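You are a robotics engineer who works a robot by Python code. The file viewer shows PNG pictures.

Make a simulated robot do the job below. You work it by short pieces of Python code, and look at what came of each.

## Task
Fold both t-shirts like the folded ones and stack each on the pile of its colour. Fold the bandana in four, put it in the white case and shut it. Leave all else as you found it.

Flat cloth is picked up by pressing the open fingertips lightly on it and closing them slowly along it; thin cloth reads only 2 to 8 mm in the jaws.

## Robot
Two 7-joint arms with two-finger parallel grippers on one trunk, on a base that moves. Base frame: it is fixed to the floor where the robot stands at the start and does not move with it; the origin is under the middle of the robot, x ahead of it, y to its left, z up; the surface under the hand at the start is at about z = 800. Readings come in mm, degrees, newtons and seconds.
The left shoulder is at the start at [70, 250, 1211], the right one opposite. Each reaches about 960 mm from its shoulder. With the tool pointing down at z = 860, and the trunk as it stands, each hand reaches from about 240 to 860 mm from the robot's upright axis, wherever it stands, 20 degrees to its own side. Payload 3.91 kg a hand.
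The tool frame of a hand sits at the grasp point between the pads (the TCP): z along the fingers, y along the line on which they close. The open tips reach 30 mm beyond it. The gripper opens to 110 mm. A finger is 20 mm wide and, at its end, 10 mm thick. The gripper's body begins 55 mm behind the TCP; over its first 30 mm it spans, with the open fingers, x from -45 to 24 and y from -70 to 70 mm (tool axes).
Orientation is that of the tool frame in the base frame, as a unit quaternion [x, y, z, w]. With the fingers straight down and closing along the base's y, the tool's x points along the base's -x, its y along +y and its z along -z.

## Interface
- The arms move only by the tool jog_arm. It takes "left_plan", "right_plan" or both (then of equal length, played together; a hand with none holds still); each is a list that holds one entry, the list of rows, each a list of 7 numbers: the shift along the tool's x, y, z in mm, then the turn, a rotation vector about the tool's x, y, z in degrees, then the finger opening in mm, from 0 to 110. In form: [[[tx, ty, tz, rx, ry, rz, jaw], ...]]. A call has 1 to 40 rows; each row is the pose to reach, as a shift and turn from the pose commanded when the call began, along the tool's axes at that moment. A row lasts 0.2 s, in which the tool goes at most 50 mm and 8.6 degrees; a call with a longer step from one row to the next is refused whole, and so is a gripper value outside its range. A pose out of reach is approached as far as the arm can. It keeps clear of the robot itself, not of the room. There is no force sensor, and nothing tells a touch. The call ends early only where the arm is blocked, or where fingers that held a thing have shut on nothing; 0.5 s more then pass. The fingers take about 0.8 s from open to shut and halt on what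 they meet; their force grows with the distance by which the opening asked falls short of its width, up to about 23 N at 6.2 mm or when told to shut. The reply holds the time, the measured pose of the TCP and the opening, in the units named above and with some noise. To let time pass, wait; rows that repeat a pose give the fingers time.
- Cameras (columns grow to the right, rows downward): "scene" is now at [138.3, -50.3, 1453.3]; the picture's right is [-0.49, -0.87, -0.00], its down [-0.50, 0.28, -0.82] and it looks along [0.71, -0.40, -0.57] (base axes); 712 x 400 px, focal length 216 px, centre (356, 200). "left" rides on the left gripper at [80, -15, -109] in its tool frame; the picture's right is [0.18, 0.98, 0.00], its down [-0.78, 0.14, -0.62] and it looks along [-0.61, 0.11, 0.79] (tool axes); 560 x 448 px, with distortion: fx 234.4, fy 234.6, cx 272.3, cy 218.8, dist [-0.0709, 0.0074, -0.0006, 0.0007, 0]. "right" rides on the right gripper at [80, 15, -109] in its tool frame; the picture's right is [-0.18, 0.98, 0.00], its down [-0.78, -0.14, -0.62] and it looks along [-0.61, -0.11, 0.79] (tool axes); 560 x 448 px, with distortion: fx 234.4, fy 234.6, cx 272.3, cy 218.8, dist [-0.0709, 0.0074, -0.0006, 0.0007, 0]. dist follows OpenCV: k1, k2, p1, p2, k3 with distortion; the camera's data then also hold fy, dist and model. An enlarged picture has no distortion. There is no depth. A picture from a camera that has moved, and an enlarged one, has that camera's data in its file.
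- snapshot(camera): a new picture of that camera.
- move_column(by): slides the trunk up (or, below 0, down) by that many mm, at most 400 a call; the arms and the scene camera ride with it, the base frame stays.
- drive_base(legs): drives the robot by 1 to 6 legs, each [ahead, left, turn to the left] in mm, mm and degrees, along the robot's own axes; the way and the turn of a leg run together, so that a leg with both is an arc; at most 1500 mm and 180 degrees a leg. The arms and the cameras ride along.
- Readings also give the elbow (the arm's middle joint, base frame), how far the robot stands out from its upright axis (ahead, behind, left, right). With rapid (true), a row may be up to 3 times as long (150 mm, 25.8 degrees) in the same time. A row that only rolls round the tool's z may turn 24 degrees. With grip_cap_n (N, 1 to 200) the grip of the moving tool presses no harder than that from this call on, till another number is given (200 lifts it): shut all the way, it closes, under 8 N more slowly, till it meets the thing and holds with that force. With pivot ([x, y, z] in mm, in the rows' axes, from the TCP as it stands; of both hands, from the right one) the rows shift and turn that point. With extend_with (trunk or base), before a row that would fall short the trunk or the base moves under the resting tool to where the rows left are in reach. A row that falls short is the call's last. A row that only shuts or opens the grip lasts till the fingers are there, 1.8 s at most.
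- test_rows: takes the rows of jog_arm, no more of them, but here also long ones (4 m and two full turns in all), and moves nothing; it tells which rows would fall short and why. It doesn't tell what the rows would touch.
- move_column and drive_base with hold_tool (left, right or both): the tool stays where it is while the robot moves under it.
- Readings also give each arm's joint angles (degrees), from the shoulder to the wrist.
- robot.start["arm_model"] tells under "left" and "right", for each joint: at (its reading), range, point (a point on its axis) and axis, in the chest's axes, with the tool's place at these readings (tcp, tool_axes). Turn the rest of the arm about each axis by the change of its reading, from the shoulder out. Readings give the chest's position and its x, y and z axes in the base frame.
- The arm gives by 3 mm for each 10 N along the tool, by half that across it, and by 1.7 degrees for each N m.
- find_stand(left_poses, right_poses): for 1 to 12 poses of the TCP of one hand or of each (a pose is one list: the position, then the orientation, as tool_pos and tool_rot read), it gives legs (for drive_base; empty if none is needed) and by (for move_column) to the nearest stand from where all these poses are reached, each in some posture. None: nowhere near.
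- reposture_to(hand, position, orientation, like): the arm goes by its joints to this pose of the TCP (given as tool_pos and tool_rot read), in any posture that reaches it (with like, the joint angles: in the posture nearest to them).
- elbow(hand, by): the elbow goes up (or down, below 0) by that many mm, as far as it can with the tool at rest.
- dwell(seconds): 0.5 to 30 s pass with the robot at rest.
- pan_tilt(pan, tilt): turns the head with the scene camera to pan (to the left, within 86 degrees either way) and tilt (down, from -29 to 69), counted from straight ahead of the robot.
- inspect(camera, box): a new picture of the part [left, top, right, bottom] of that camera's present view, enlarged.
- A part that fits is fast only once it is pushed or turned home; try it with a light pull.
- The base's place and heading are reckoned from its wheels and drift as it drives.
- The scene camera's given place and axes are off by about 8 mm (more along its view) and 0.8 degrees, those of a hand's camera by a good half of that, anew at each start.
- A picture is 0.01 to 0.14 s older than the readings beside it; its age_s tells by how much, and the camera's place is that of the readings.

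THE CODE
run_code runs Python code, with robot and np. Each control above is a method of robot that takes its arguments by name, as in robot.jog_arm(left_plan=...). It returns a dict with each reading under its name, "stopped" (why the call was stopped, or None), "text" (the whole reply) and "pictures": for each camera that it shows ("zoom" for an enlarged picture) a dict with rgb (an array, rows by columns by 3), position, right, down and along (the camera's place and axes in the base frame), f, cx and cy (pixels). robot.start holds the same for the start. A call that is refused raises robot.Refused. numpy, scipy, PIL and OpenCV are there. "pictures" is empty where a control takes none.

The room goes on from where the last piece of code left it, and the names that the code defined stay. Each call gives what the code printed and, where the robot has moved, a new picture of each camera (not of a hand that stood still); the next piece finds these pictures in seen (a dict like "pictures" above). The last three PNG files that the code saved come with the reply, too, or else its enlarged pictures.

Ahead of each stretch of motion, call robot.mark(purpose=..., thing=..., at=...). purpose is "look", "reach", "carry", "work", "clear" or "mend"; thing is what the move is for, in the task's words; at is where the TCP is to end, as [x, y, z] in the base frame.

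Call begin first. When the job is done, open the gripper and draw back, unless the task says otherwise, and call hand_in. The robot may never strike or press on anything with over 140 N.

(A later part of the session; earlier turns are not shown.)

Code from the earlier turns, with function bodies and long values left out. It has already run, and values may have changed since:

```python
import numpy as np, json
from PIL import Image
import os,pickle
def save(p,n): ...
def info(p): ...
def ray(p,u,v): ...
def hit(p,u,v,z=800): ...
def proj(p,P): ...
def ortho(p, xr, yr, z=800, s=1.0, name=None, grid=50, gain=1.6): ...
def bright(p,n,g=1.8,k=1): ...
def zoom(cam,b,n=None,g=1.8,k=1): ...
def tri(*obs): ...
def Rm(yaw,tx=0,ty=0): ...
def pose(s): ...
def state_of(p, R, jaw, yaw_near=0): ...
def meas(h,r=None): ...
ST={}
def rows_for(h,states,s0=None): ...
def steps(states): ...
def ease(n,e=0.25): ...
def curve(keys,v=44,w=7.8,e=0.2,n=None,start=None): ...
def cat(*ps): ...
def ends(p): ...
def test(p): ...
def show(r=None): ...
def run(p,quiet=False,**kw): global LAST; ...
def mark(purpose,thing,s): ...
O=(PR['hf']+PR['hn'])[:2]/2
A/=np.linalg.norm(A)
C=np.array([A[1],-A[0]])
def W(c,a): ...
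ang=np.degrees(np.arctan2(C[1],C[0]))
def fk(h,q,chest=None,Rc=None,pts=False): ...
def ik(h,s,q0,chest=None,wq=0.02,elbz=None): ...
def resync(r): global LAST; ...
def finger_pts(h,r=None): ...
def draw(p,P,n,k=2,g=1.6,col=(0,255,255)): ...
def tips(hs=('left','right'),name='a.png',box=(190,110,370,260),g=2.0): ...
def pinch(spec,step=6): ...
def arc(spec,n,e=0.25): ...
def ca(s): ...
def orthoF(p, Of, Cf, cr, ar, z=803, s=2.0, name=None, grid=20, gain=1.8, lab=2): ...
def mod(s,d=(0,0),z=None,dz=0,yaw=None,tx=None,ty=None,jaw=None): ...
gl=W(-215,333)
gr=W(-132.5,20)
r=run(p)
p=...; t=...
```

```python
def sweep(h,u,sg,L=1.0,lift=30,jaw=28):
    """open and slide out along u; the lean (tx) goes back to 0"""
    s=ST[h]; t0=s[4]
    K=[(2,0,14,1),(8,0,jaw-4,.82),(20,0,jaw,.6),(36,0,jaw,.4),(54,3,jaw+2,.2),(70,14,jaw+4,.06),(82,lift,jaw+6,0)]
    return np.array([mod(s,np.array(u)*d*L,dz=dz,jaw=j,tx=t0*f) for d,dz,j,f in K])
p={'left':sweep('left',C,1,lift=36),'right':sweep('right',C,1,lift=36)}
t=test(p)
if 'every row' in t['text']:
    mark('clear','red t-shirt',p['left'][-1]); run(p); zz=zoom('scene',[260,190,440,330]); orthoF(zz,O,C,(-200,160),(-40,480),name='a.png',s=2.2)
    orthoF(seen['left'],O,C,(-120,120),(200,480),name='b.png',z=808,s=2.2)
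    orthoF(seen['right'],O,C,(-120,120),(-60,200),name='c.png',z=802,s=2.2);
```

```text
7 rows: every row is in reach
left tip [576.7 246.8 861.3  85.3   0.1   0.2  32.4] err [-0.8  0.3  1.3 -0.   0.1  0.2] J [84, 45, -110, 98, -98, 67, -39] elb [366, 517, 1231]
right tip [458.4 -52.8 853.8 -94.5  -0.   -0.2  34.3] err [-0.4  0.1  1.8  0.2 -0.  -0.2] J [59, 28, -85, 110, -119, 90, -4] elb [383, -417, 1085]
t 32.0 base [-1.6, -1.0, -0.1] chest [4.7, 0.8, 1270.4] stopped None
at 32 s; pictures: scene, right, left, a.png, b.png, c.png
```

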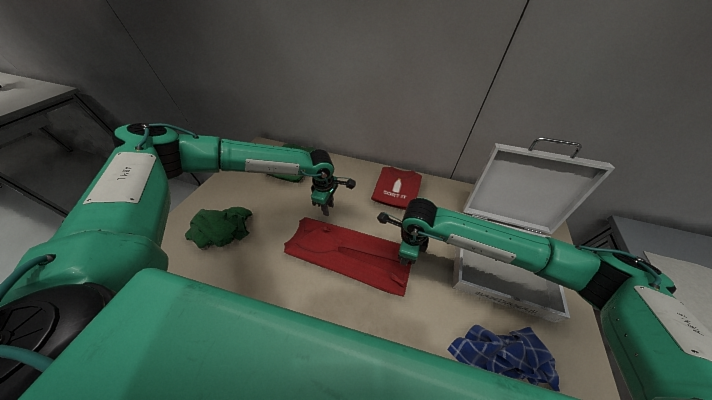

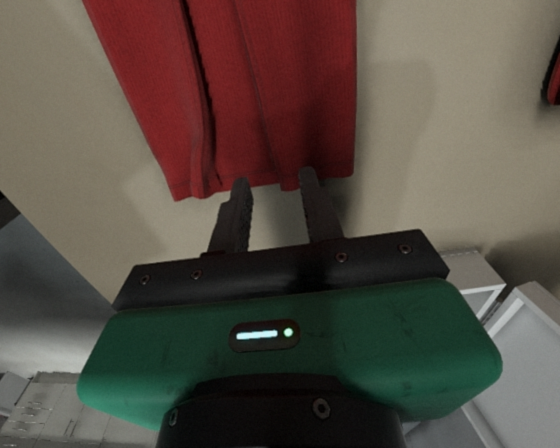

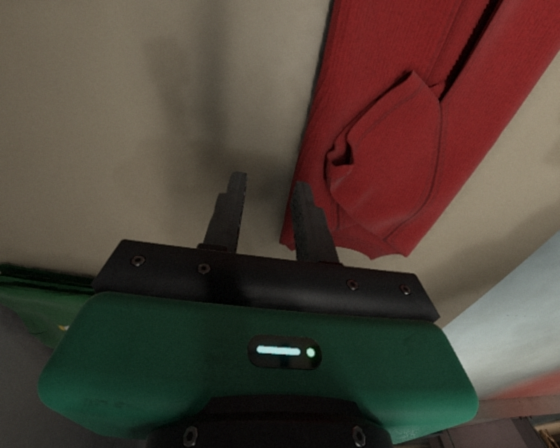

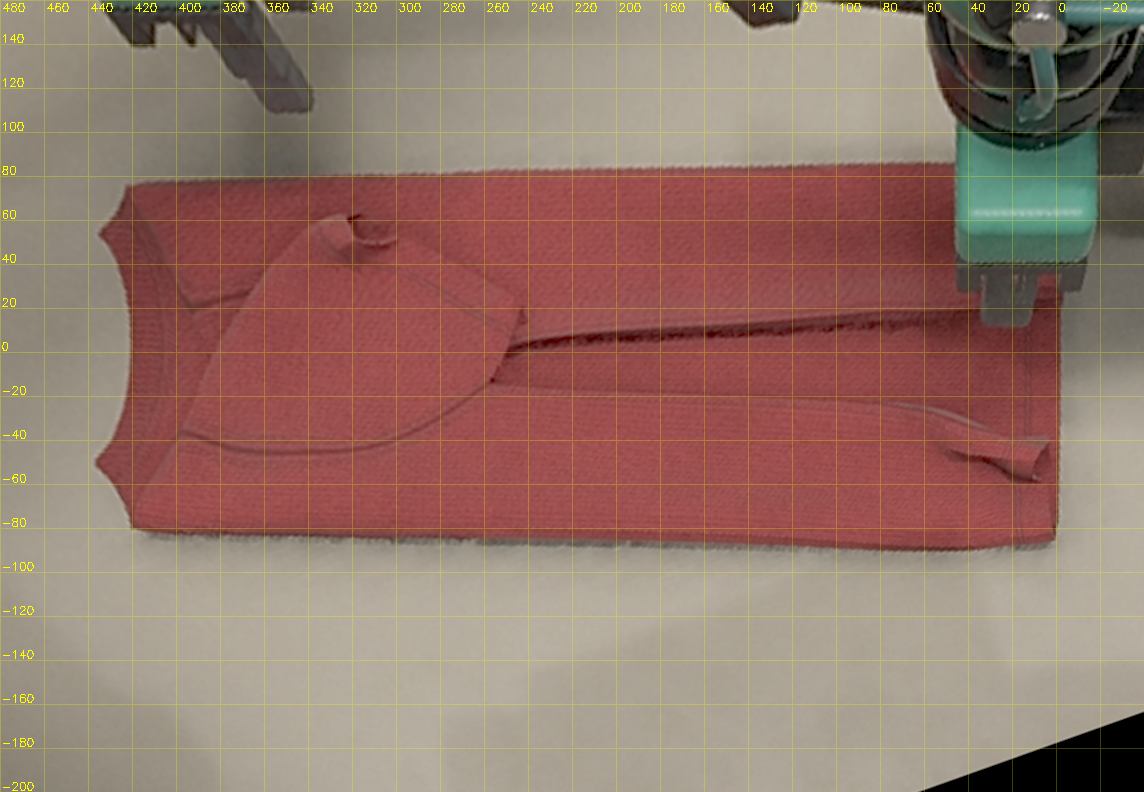

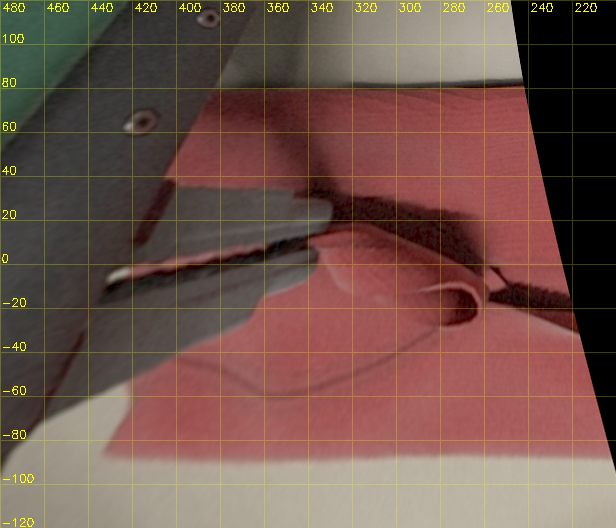

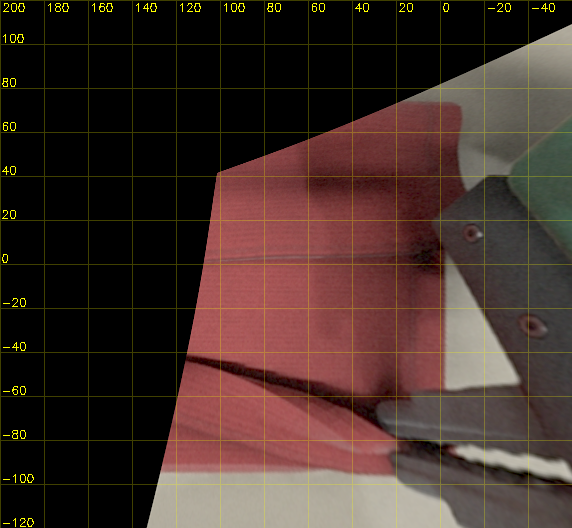

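```python
HIST=[dict(seen)]
for h in('left','right'): print(h,ca(ST[h]))
orthoF(seen['right'],O,C,(-120,120),(-60,200),name='c.png',z=803,s=3);
for cR,cL,tl in((-62,55,0),(-62,55,5)):
    p=curve({'left':[[*W(cL,60),865,170+ang,0,0,40],[*W(cL,24),802,180+ang,0,tl,40]],'right':[[*W(cR,24),860,-10+ang,0,0,40],[*W(cR,24),800,ang,0,tl,40]]})
    print(Rm(180+ang,0,tl)[:,2]*10,Rm(ang,0,tl)[:,2]*10); test(p)
```

```text
left (np.float64(105.99999999999996), np.float64(330.00000000000006))
right (np.float64(12.000000000000009), np.float64(22.000000000000007))
[  0.   0. -10.] [  0.   0. -10.]
16 rows: every row is in reach
[  0.9  -0.1 -10. ] [ -0.9   0.1 -10. ]
16 rows: left hand would fall short: row 15 (row 15: the arm would meet the other arm; short by 6.0 mm and 1.0 degrees; the last pose is in reach with the trunk moved by -300.0 mm; with extend_with the robot looks for a place from which the rows are in reach)
at 32 s; pictures: scene, c.png
```

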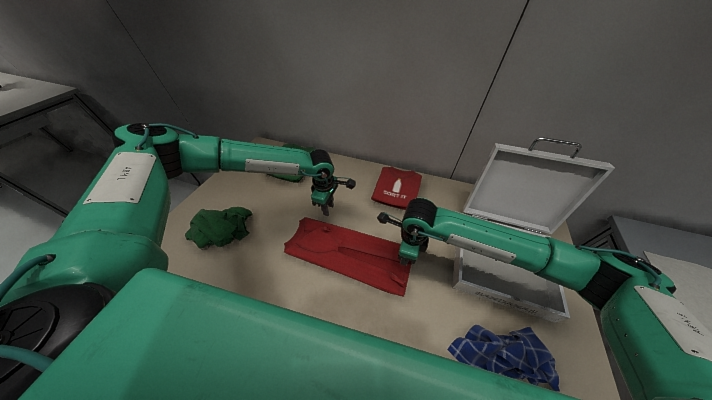

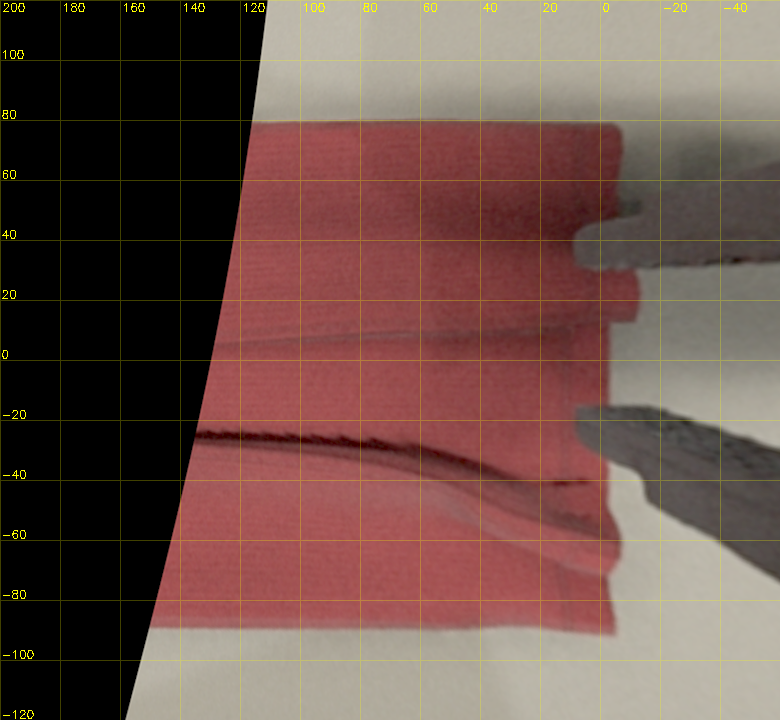

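```python
cR,cL=-68,58
mark('reach','red t-shirt',[*W(cR,24),845,ang,0,0,40])
r=robot.drive_base(legs=[[11,140,0]],hold_tool='both'); resync(r); show()
p=curve({'left':[[*W(cL+25,150),875,150+ang,0,0,40],[*W(cL,24),848,180+ang,0,-2,40]],'right':[[*W(-45,22),862,-35+ang,0,0,40],[*W(cR,24),845,ang,0,-2,40]]})
t=test(p)
if 'every row' in t['text']: run(p)
```

```text
left tip [576.  251.3 861.4  85.5   0.    0.2  32.4] err [0. 0. 0. 0. 0. 0.] J [82, 29, -108, 96, -100, 69, -24] elb [435, 570, 1216]
right tip [459.  -48.1 852.8 -94.2   0.2  -0.   34.3] err [0. 0. 0. 0. 0. 0.] J [58, 48, -84, 119, -118, 84, -14] elb [322, -390, 1121]
t 35.5 base [10.5, 142.2, 0.1] chest [15.5, 142.1, 1270.3] stopped None
16 rows: every row is in reach
left tip [504.5 -53.3 848.  175.1   0.2  -1.8  38.6] err [-0.2  1.3  0.  -0.3  0.2  0.2] J [73, -10, -101, 71, -102, 78, 79] elb [452, 304, 1154]
right tip [378.6 -43.6 845.6  -4.8  -0.2  -1.8  40.2] err [-0.6  0.8  0.6 -0.1 -0.2  0.2] J [62, 50, -99, 131, -126, 80, -90] elb [321, -402, 1144]
t 39.8 base [10.5, 142.0, 0.1] chest [15.2, 140.7, 1270.9] stopped None
at 40 s; pictures: scene, right, left
```

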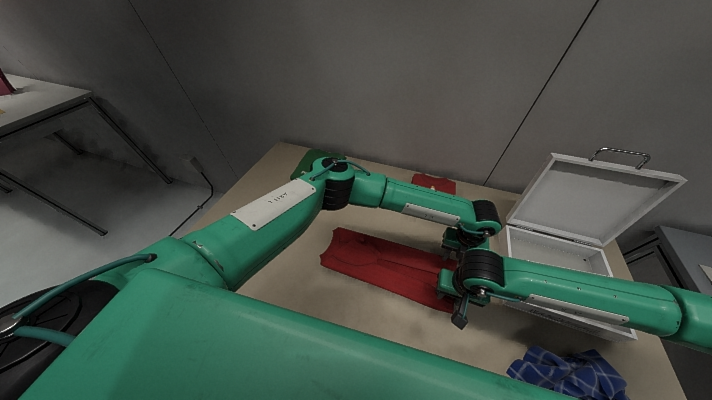

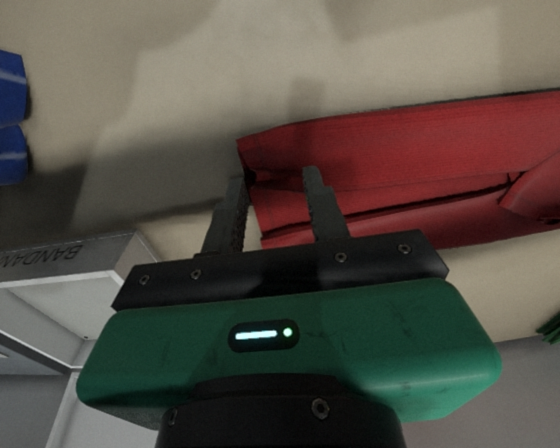

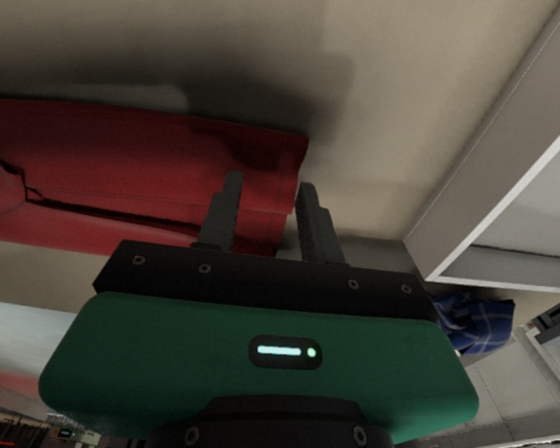

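```python
HIST.append(dict(seen))
def pair(Of,Cf,cr,ar,zl=806,zr=802,s=3,name='a.png',P=None):
    P=P or {h:robot.snapshot(camera=h)['pictures'][h] for h in('left','right')}
    orthoF(P['left'],Of,Cf,cr,ar,zl,s,'_l.png'); orthoF(P['right'],Of,Cf,cr,ar,zr,s,'_r.png')
    im=np.hstack([np.array(Image.open('_l.png')),np.array(Image.open('_r.png'))]); os.remove('_l.png'); os.remove('_r.png'); Image.fromarray(im).save(name)
pair(O,C,(-120,120),(-60,140),P=seen)
zz=zoom('scene',[300,200,480,330]); orthoF(zz,O,C,(-200,160),(-40,480),name='b.png',s=2)
```

```text
at 40 s; pictures: a.png, b.png
```

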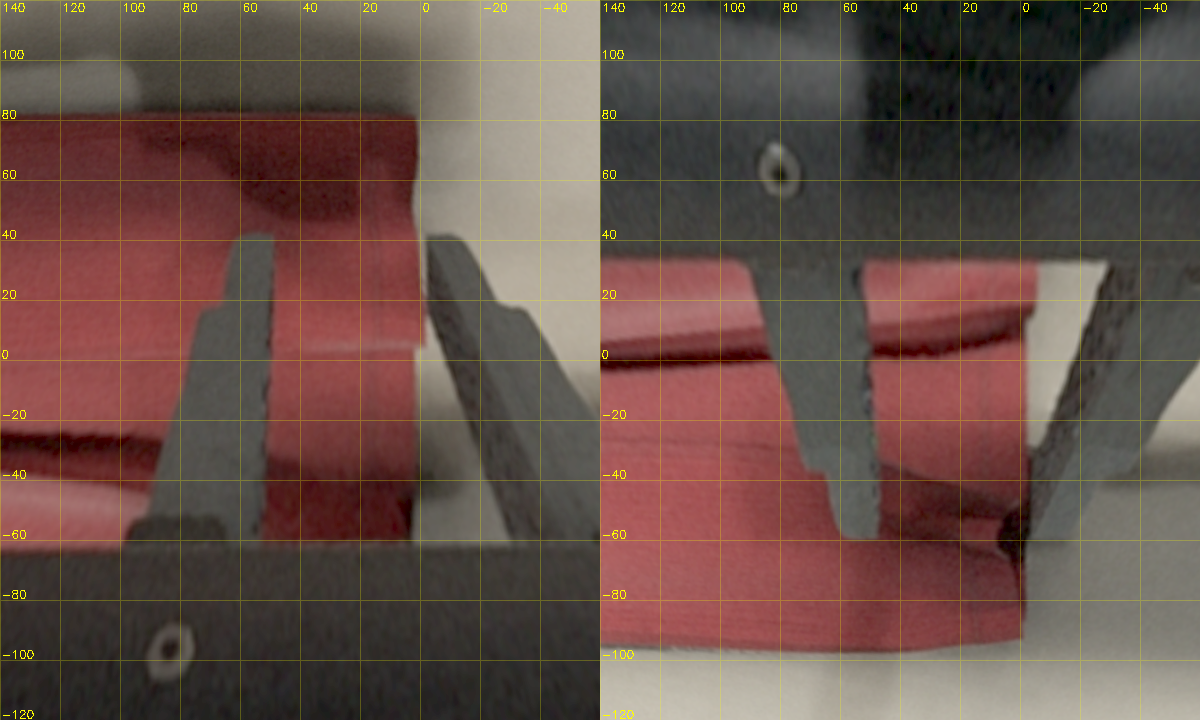

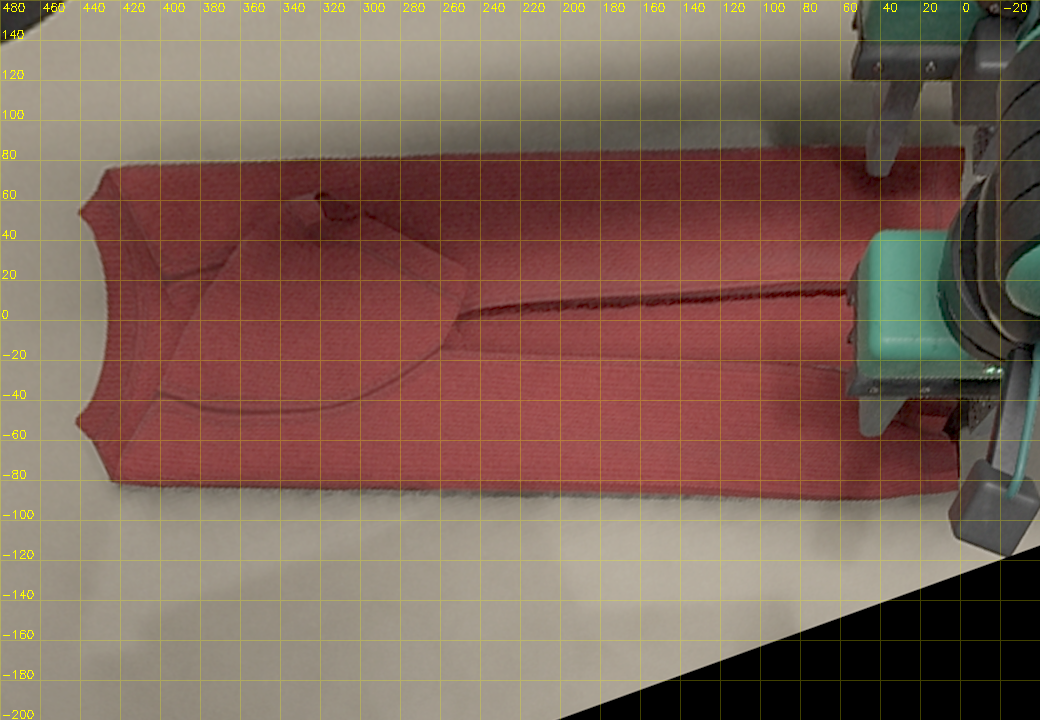

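```python
p=curve({'left':[[*W(56,28),825,180+ang,0,-1,40],[*W(56,28),802,180+ang,0,-1,40]],'right':[[*W(-68,25),822,ang,0,-1,40],[*W(-68,25),798.5,ang,0,-1,40]]},v=18,e=0.35)
mark('reach','red t-shirt',p['left'][-1]); r=run(p); tips(box=(200,135,350,240),name='a.png')
errs={h:meas(h)[2]-ST[h][2] for h in p}
if min(errs.values())>2:
    p=pinch({h:(18*A,meas(h)[2]-4) for h in p}); mark('work','red t-shirt',p['left'][-1]); run(p); tips(box=(200,135,350,240),name='b.png')
```

```text
left tip [502.6 -49.8 806.5 175.1  -0.2  -1.1  38.2] err [-0.5  0.6  4.5 -0.3 -0.2 -0.1] J [70, -11, -103, 68, -105, 74, 78] elb [443, 302, 1132]
right tip [378.7 -41.5 802.9  -4.7   0.1  -1.1  39. ] err [-0.6  1.9  4.4 -0.   0.1 -0.1] J [60, 48, -102, 126, -129, 76, -90] elb [323, -392, 1127]
t 41.3 base [10.5, 142.1, 0.1] chest [13.1, 141.7, 1271.3] stopped None
left tip [503.4 -33.7 806.8 175.1  -0.2  -1.3   3.9] err [-1.1 -1.2  4.3 -0.3 -0.2 -0.3] J [70, -8, -103, 71, -105, 74, 78] elb [448, 319, 1133]
right tip [380.4 -24.5 803.2  -4.5   0.1  -1.1   8.2] err [-0.3  0.9  4.3  0.2  0.1 -0.1] J [60, 46, -101, 125, -128, 77, -89] elb [334, -378, 1120]
t 43.4 base [10.5, 142.1, 0.1] chest [13.4, 140.8, 1271.2] stopped None
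at 43 s; pictures: scene, right, left, a.png, b.png
```

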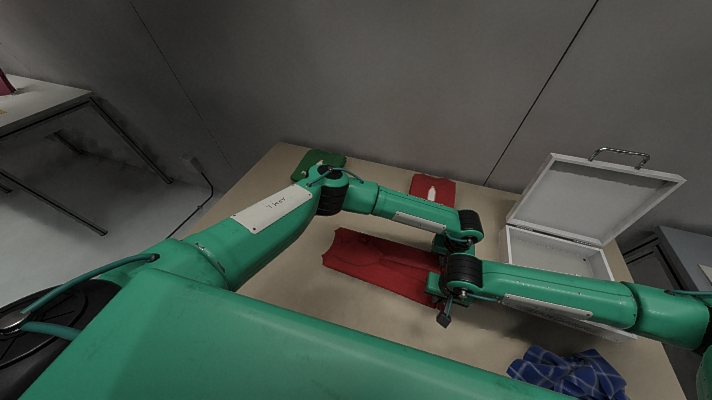

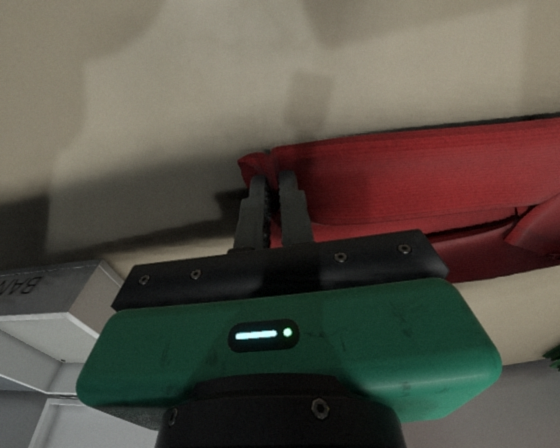

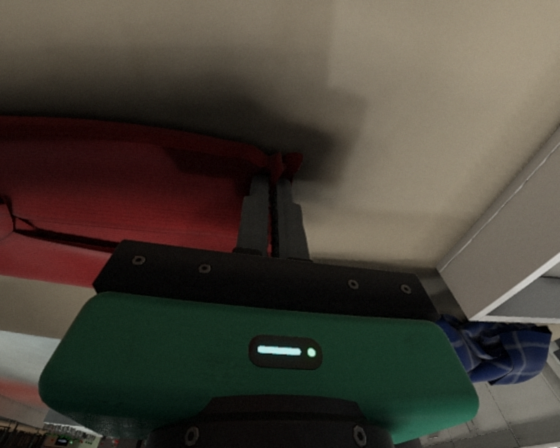

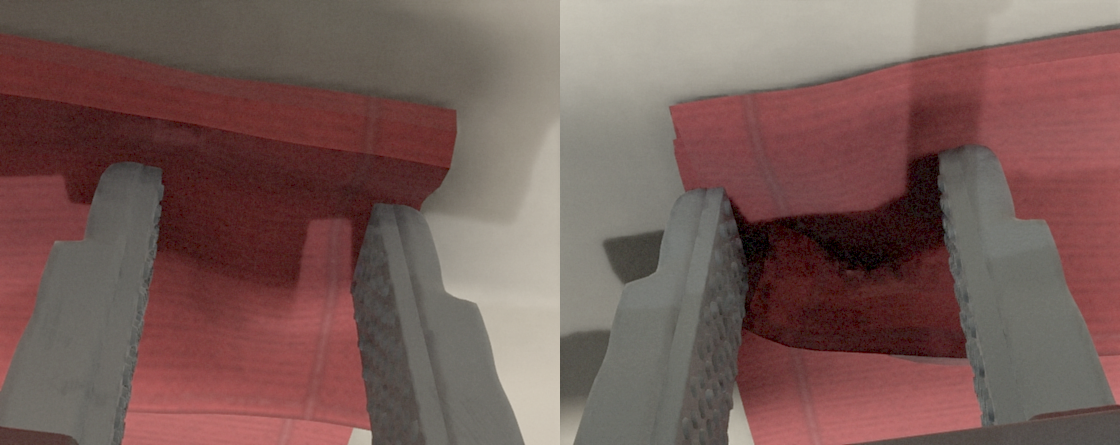

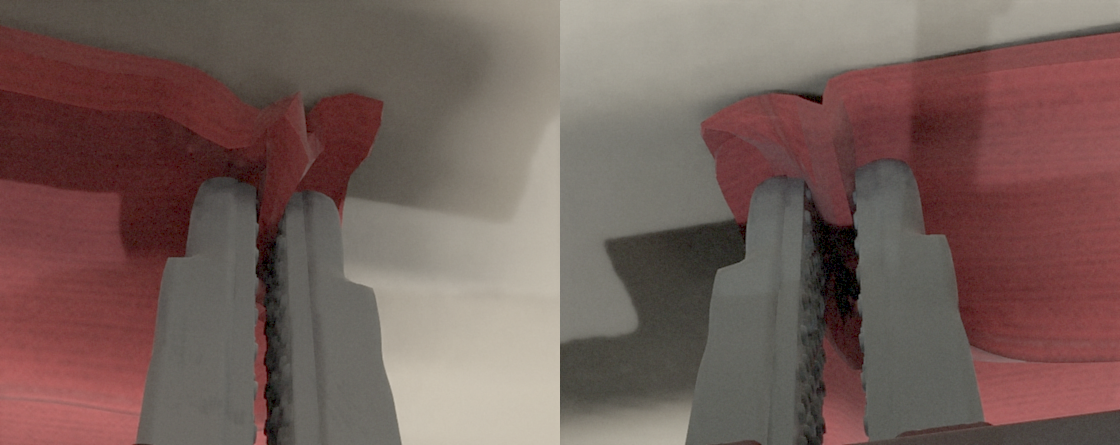

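```python
eL=[*W(52,382),828,180+ang,-28,-1,0]; eR=[*W(-66,379),825,ang,28,-1,0]
pa=arc({'left':(eL,128),'right':(eR,128)},18)
t=test(pa)
if 'every row' in t['text']:
    mark('work','red t-shirt',eL); run({h:pa[h][:9] for h in pa}); zoom('scene',[290,170,480,330],'a.png',k=1.5)
```

```text
18 rows: every row is in reach
left tip [515.9 136.7 942.9 175.4 -14.   -1.2   3.5] err [-0.3  1.6 -0.4  0.1  0.  -0.2] J [78, 26, -93, 106, -98, 72, 75] elb [440, 550, 1193]
right tip [395.1 143.8 940.4  -4.7  14.   -1.    7.4] err [-0.3  1.9  0.4 -0.1 -0.  -0. ] J [79, 11, -98, 115, -101, 99, -70] elb [470, -163, 1190]
t 45.9 base [10.4, 141.9, 0.1] chest [16.0, 142.2, 1269.6] stopped None
at 46 s; pictures: scene, right, left, a.png
```

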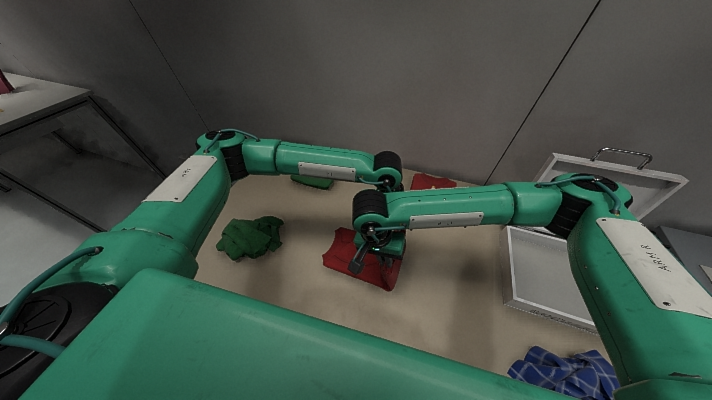

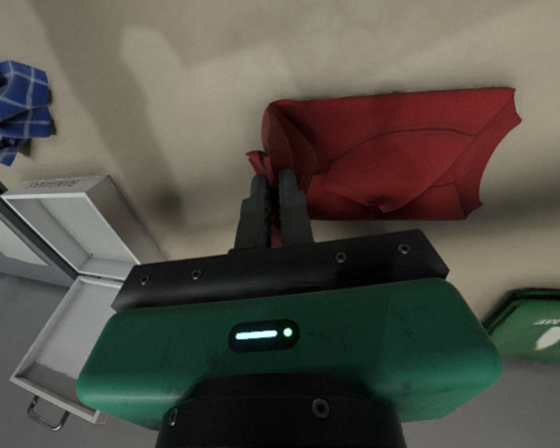

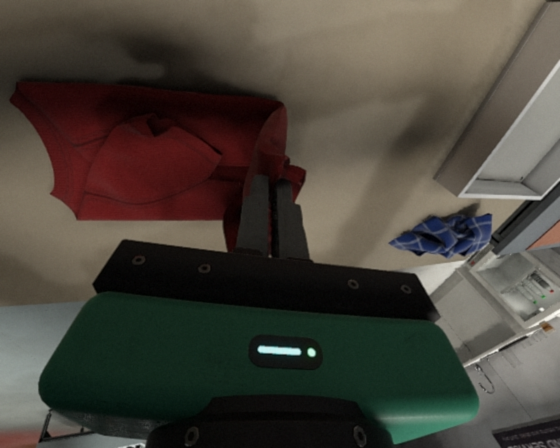

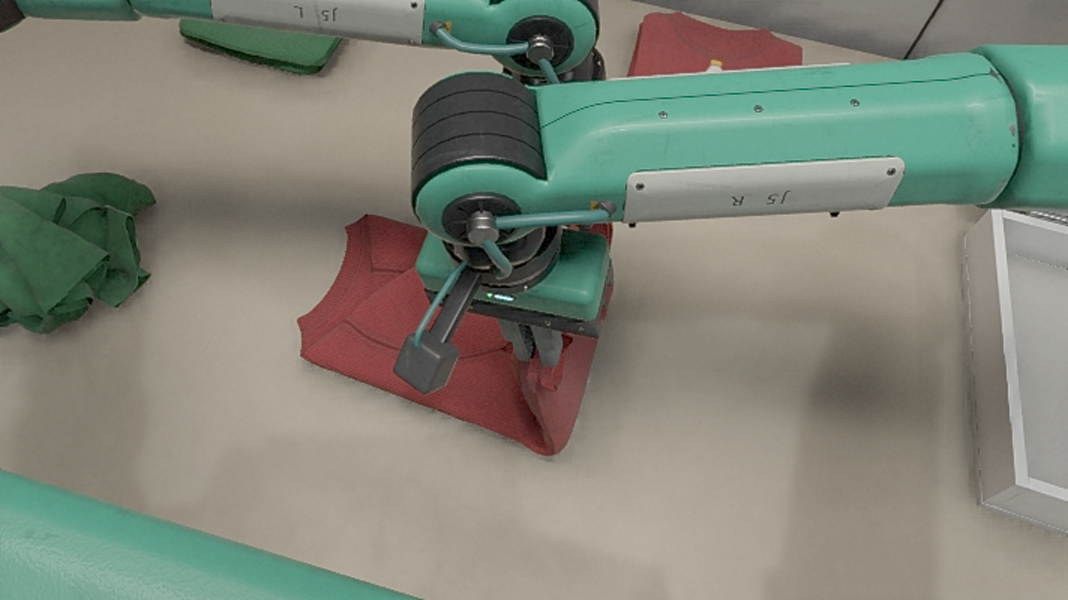

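```python
HIST.append(dict(seen))
pair(O,C,(-120,120),(160,480),P=seen,s=2,name='b.png',zl=808,zr=804)
run({h:pa[h][9:] for h in pa}); pair(O,C,(-120,120),(160,480),s=2,zl=815,zr=811); zz=zoom('scene',[290,190,470,330]); orthoF(zz,O,C,(-160,160),(120,480),name='c.png',s=2,z=810);
```

```text
left tip [527.6 303.5 827.6 175.3 -27.9  -1.1   3.5] err [-0.3  0.8 -0.4 -0.   0.1 -0.1] J [63, 49, -92, 102, -90, 53, 40] elb [325, 684, 1145]
right tip [409.6 310.3 825.   -4.8  27.9  -1.2   7. ] err [-0.5  1.  -0.  -0.1 -0.1 -0.2] J [70, -22, -110, 68, -100, 100, -81] elb [421, 59, 1137]
t 49.4 base [10.5, 142.1, 0.1] chest [15.2, 145.5, 1269.4] stopped None
at 49 s; pictures: scene, right, left, b.png, a.png, c.png
```

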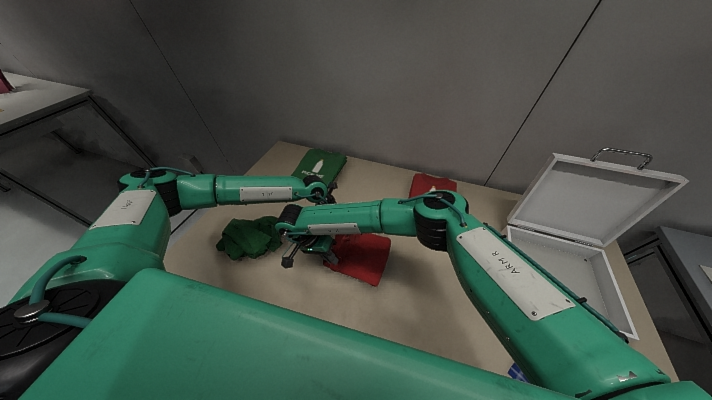

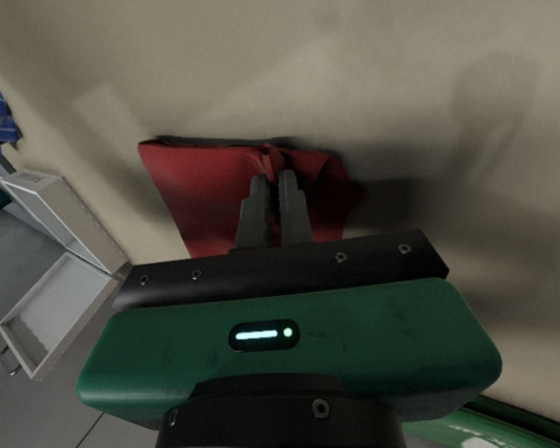

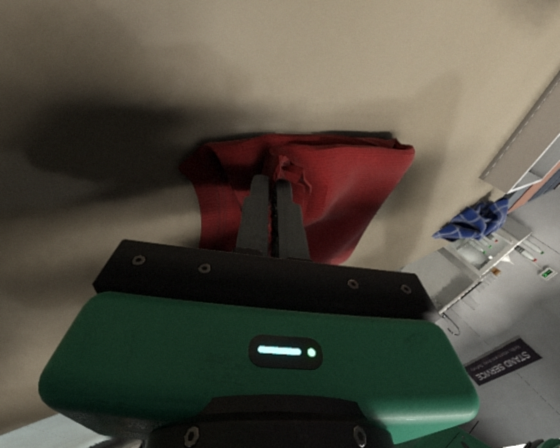

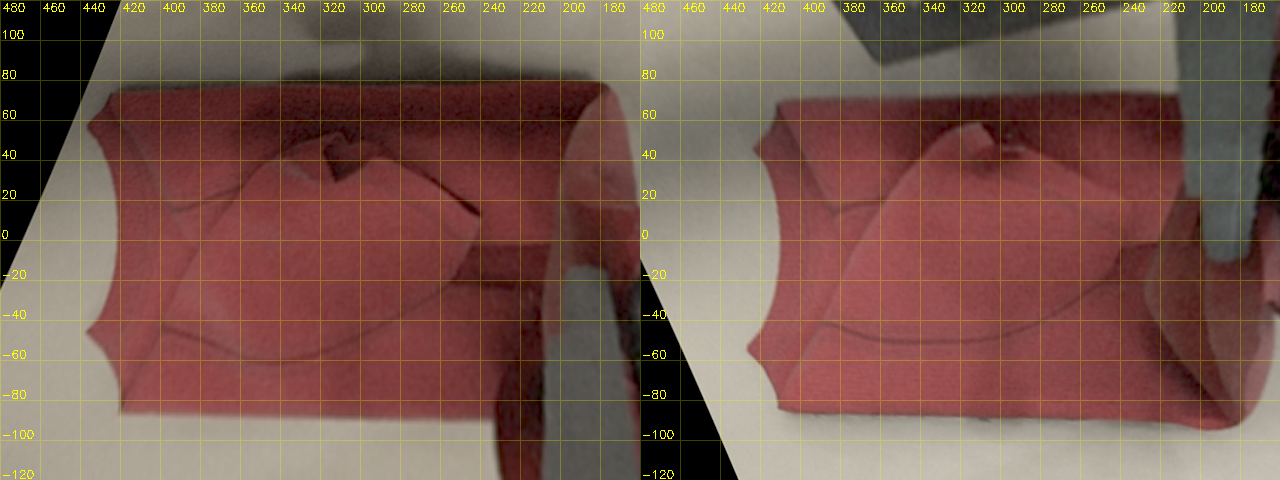

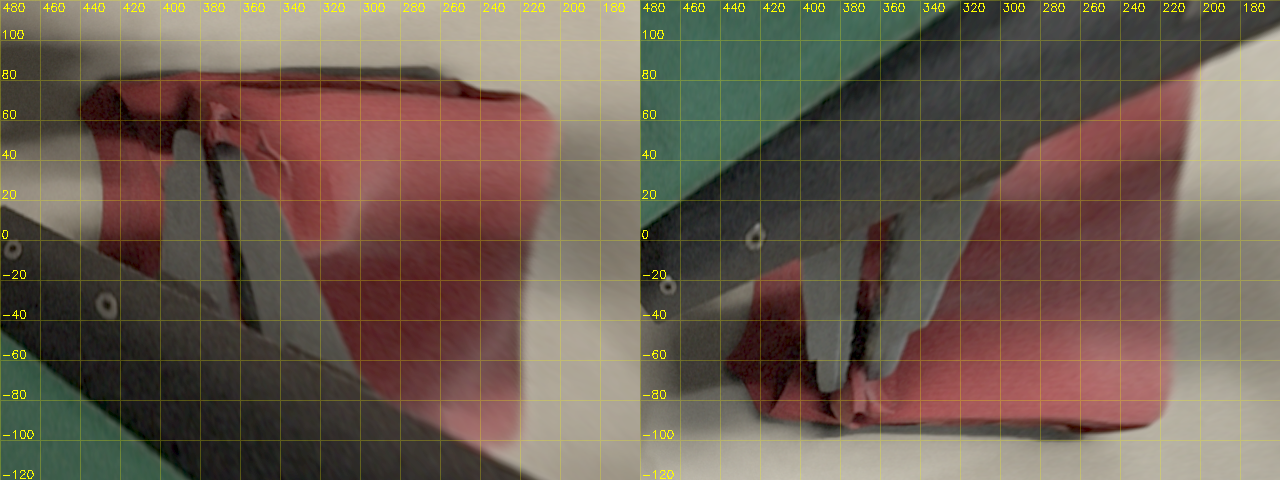

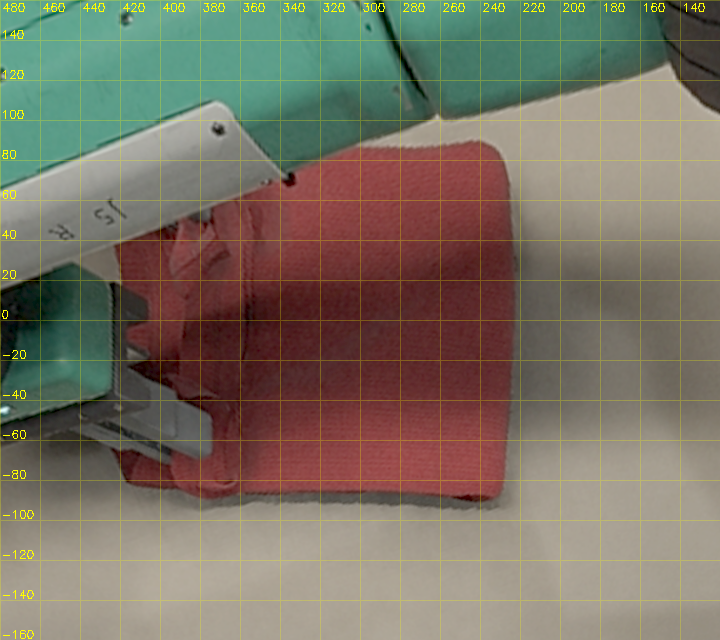

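```python
def sweep(h,u,L=1.0,lift=30,jaw=28,dip=0):
    s=ST[h]; t0=s[4]
    K=[(2,0,16,1),(8,0,jaw-3,.8),(20,-dip/2,jaw,.55),(36,-dip,jaw,.3),(54,-dip,jaw+2,.1),(70,10,jaw+4,0),(80,lift,jaw+6,0)]
    return np.array([mod(s,np.array(u)*d*L,dz=dz,jaw=j,tx=t0*f) for d,dz,j,f in K])
p={'left':sweep('left',A,lift=40,dip=3),'right':sweep('right',A,lift=40,dip=3)}
t=test(p)
if 'every row' in t['text']:
    mark('clear','red t-shirt',p['left'][-1]); run(p); pair(O,C,(-120,120),(180,480),s=2,zl=815,zr=811); zz=zoom('scene',[290,190,470,330]); orthoF(zz,O,C,(-160,160),(120,480),name='c.png',s=2,z=810);
```

```text
7 rows: every row is in reach
left tip [534.4 383.4 867.4 175.5  -0.   -1.1  33.9] err [-0.   1.  -0.6  0.2 -0.  -0.1] J [76, 49, -99, 107, -105, 74, 57] elb [347, 682, 1198]
right tip [416.3 390.2 865.1  -4.7   0.3  -1.2  35.1] err [-0.3  1.1  0.1 -0.   0.3 -0.2] J [72, -16, -101, 79, -107, 82, -77] elb [440, 25, 1149]
t 51.8 base [10.5, 142.0, 0.1] chest [15.1, 145.5, 1269.5] stopped None
at 52 s; pictures: scene, right, left, a.png, c.png
```

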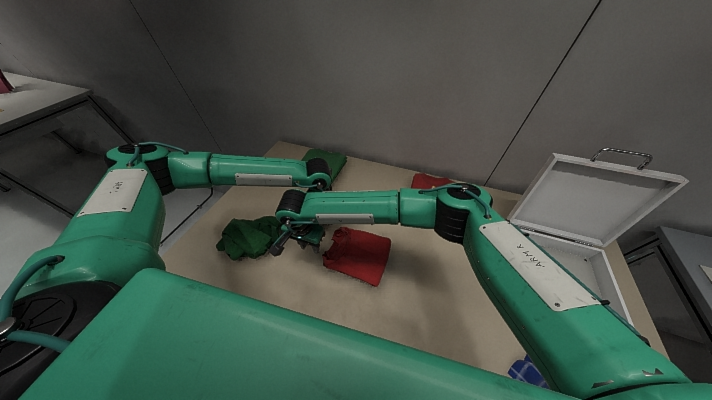

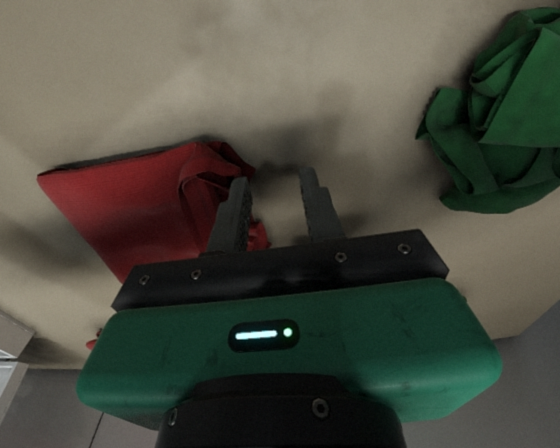

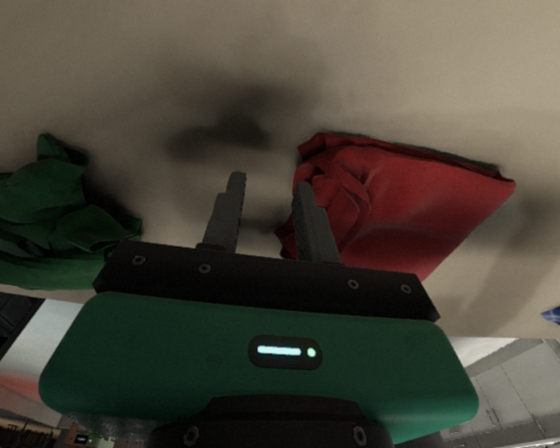

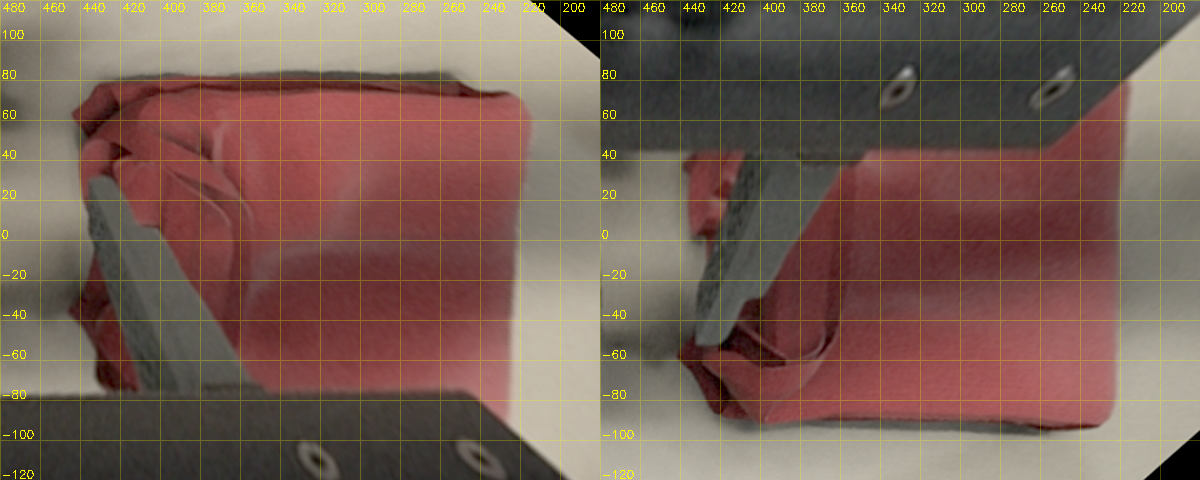

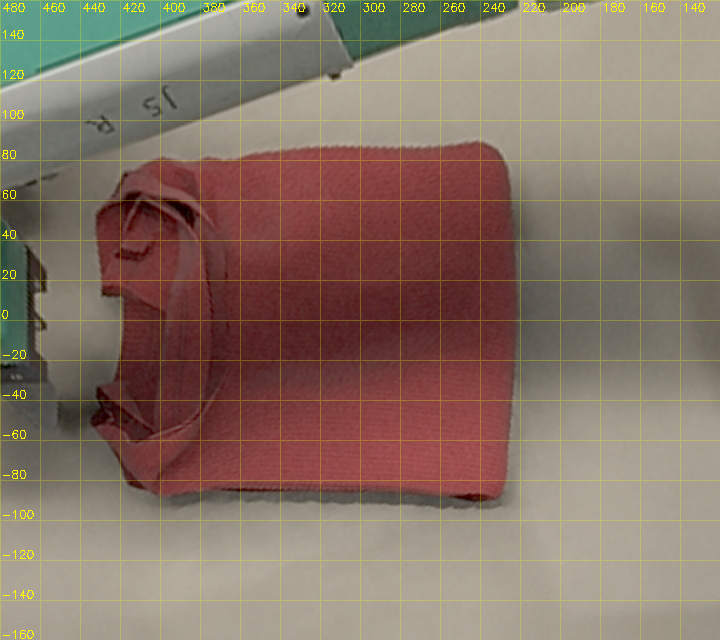

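```python
HIST.append(dict(seen))
zoom('scene',[310,215,400,295],'a.png',k=1.6); zoom('right',[130,120,290,270],'b.png',g=2.2,k=1.5); zoom('left',[260,110,420,270],'c.png',g=2.2,k=1.5);
```

```text
at 52 s; pictures: a.png, b.png, c.png
```

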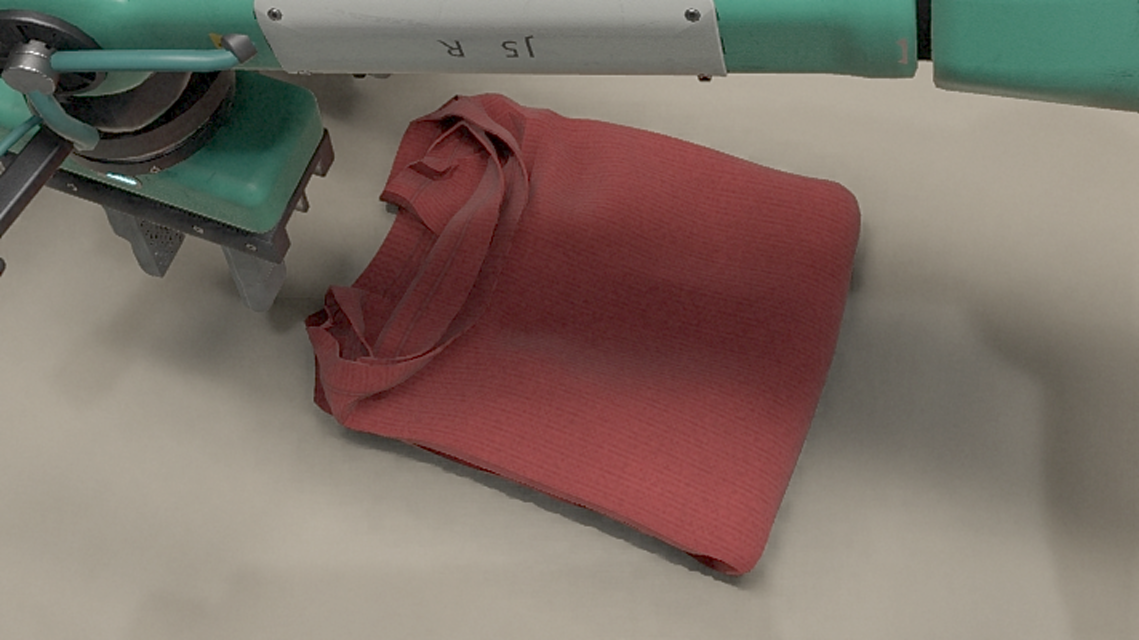

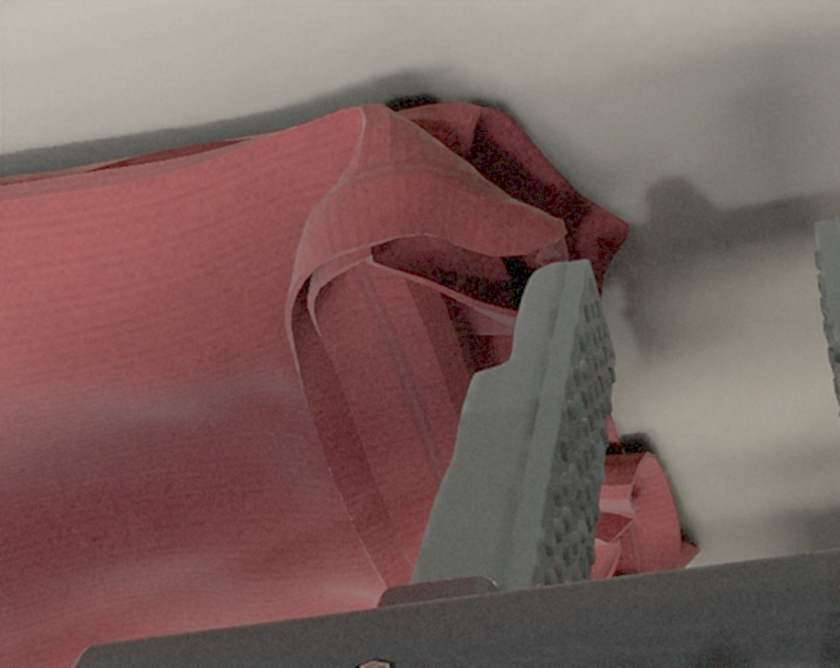

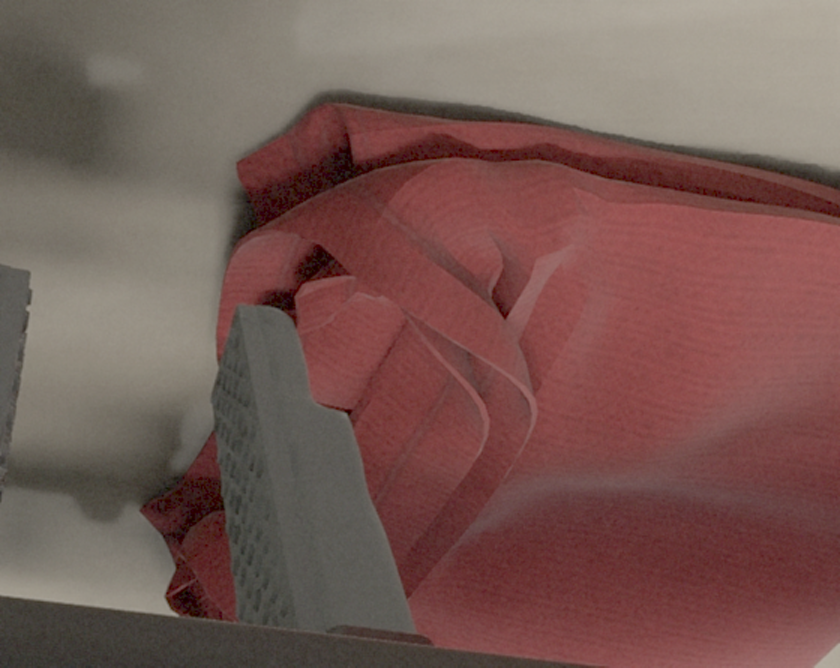

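```python
p1=curve({'left':[[*W(105,400),885,180+ang,0,-3,36],[*W(135,300),885,180+ang,0,-5,36],[*W(135,270),880,180+ang,0,-6,36]],
          'right':[[*W(-35,385),875,ang,0,0,20],[*W(-8,335),850,ang,0,0,14],[*W(-5,335),817,ang,0,0,14]]},v=36,e=0.25)
p2=curve({'left':[ends(p1)['left']]*2,'right':[[*W(-5,415),815,ang,0,0,14],[*W(-5,440),850,ang,0,0,14]]},v=22,e=0.25,start=ends(p1))
p=cat(p1,p2); t=test(p)
if 'every row' in t['text']:
    mark('work','red t-shirt',p['right'][-1]); run(p); zoom('scene',[310,215,400,295],'a.png',k=1.6)
```

```text
17 rows: every row is in reach
left tip [601.3 185.2 880.  175.5  -0.   -6.   36.7] err [-0.2  0.9 -0.   0.2 -0.   0. ] J [77, 19, -96, 83, -96, 81, 60] elb [453, 504, 1180]
right tip [476.  366.5 850.1  -4.6   0.    0.   13.3] err [0.2 1.3 0.1 0.1 0.  0. ] J [72, -13, -100, 73, -106, 79, -86] elb [446, 3, 1146]
t 55.5 base [10.5, 142.0, 0.1] chest [16.1, 144.2, 1269.8] stopped None
at 56 s; pictures: scene, right, left, a.png
```

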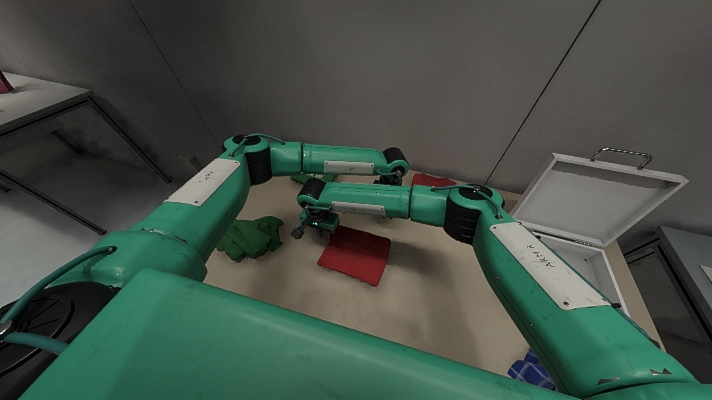

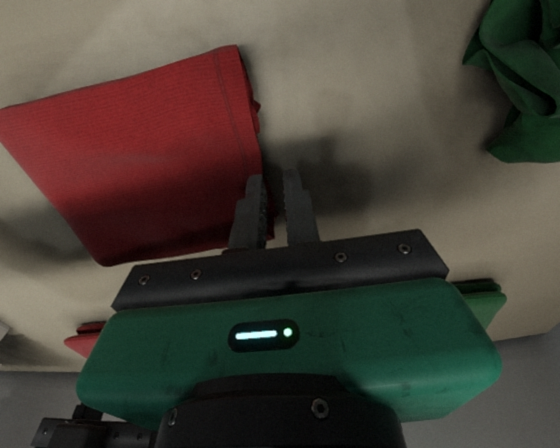

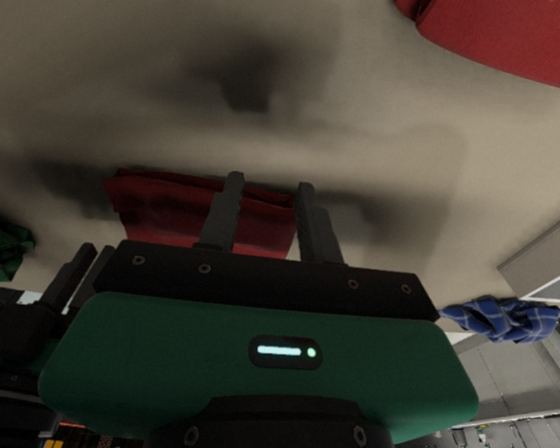

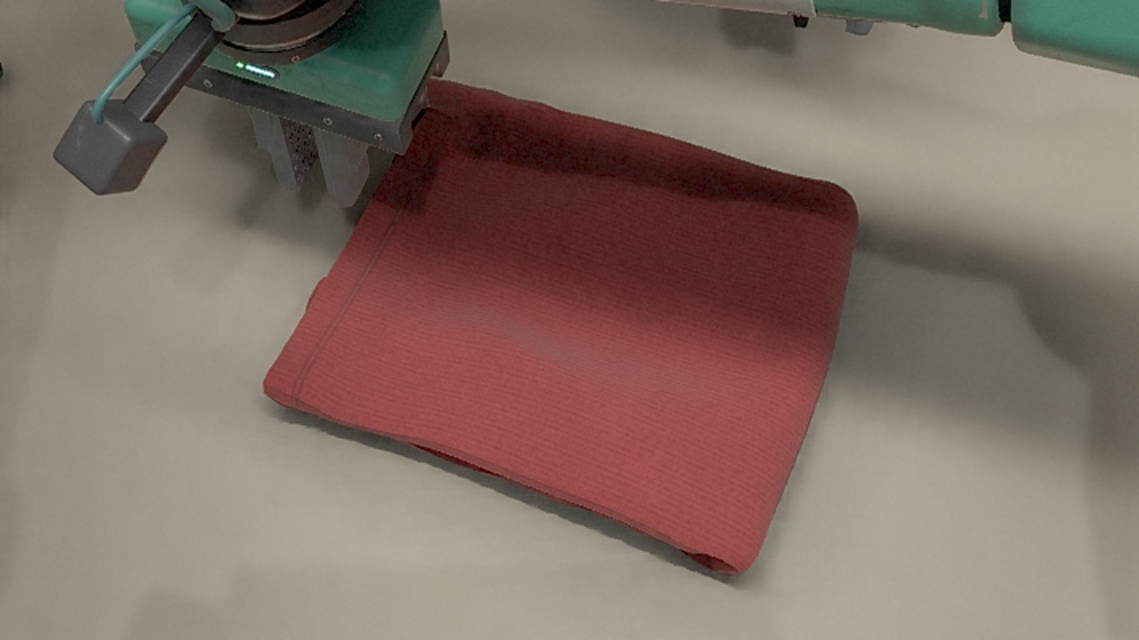

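```python
HIST.append(dict(seen))
zz=zoom('scene',[290,190,470,330]); orthoF(zz,O,C,(-140,140),(160,480),name='c.png',s=2,z=812);
pair(O,C,(-120,120),(180,480),s=2,zl=815,zr=811,P=seen)
for cl,cr_,tl in((55,-60,8),(55,-60,11),(58,-64,8)):
    p=curve({'left':[[*W(130,245),880,180+ang,0,-tl,40],[*W(cl+15,236),860,180+ang,0,-tl,44],[*W(cl,236),810,180+ang,0,-tl,44]],
             'right':[[*W(-70,300),880,-110+ang,0,tl/2,40],[*W(cr_-8,234),860,-180+ang,0,tl,44],[*W(cr_,234),808,-180+ang,0,tl,44]]})
    test(p)
```

```text
31 rows: right hand would fall short: row 28, 29, 30, 31 (row 28: joint 3, 7 at its end (1 is at the shoulder); short by 3.0 mm and 55.0 degrees; another posture of the arm reaches the last pose; with extend_with the robot looks for a place from which the rows are in reach)
31 rows: right hand would fall short: row 28, 29, 30, 31 (row 28: the arm would meet the robot's body; short by 3.0 mm and 52.0 degrees; another posture of the arm reaches the last pose; with extend_with the robot looks for a place from which the rows are in reach)
31 rows: right hand would fall short: row 28, 29, 30, 31 (row 28: joint 3, 7 at its end (1 is at the shoulder); short by 4.0 mm and 52.0 degrees; another posture of the arm reaches the last pose; with extend_with the robot looks for a place from which the rows are in reach)
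at 56 s; pictures: scene, c.png, a.png
```

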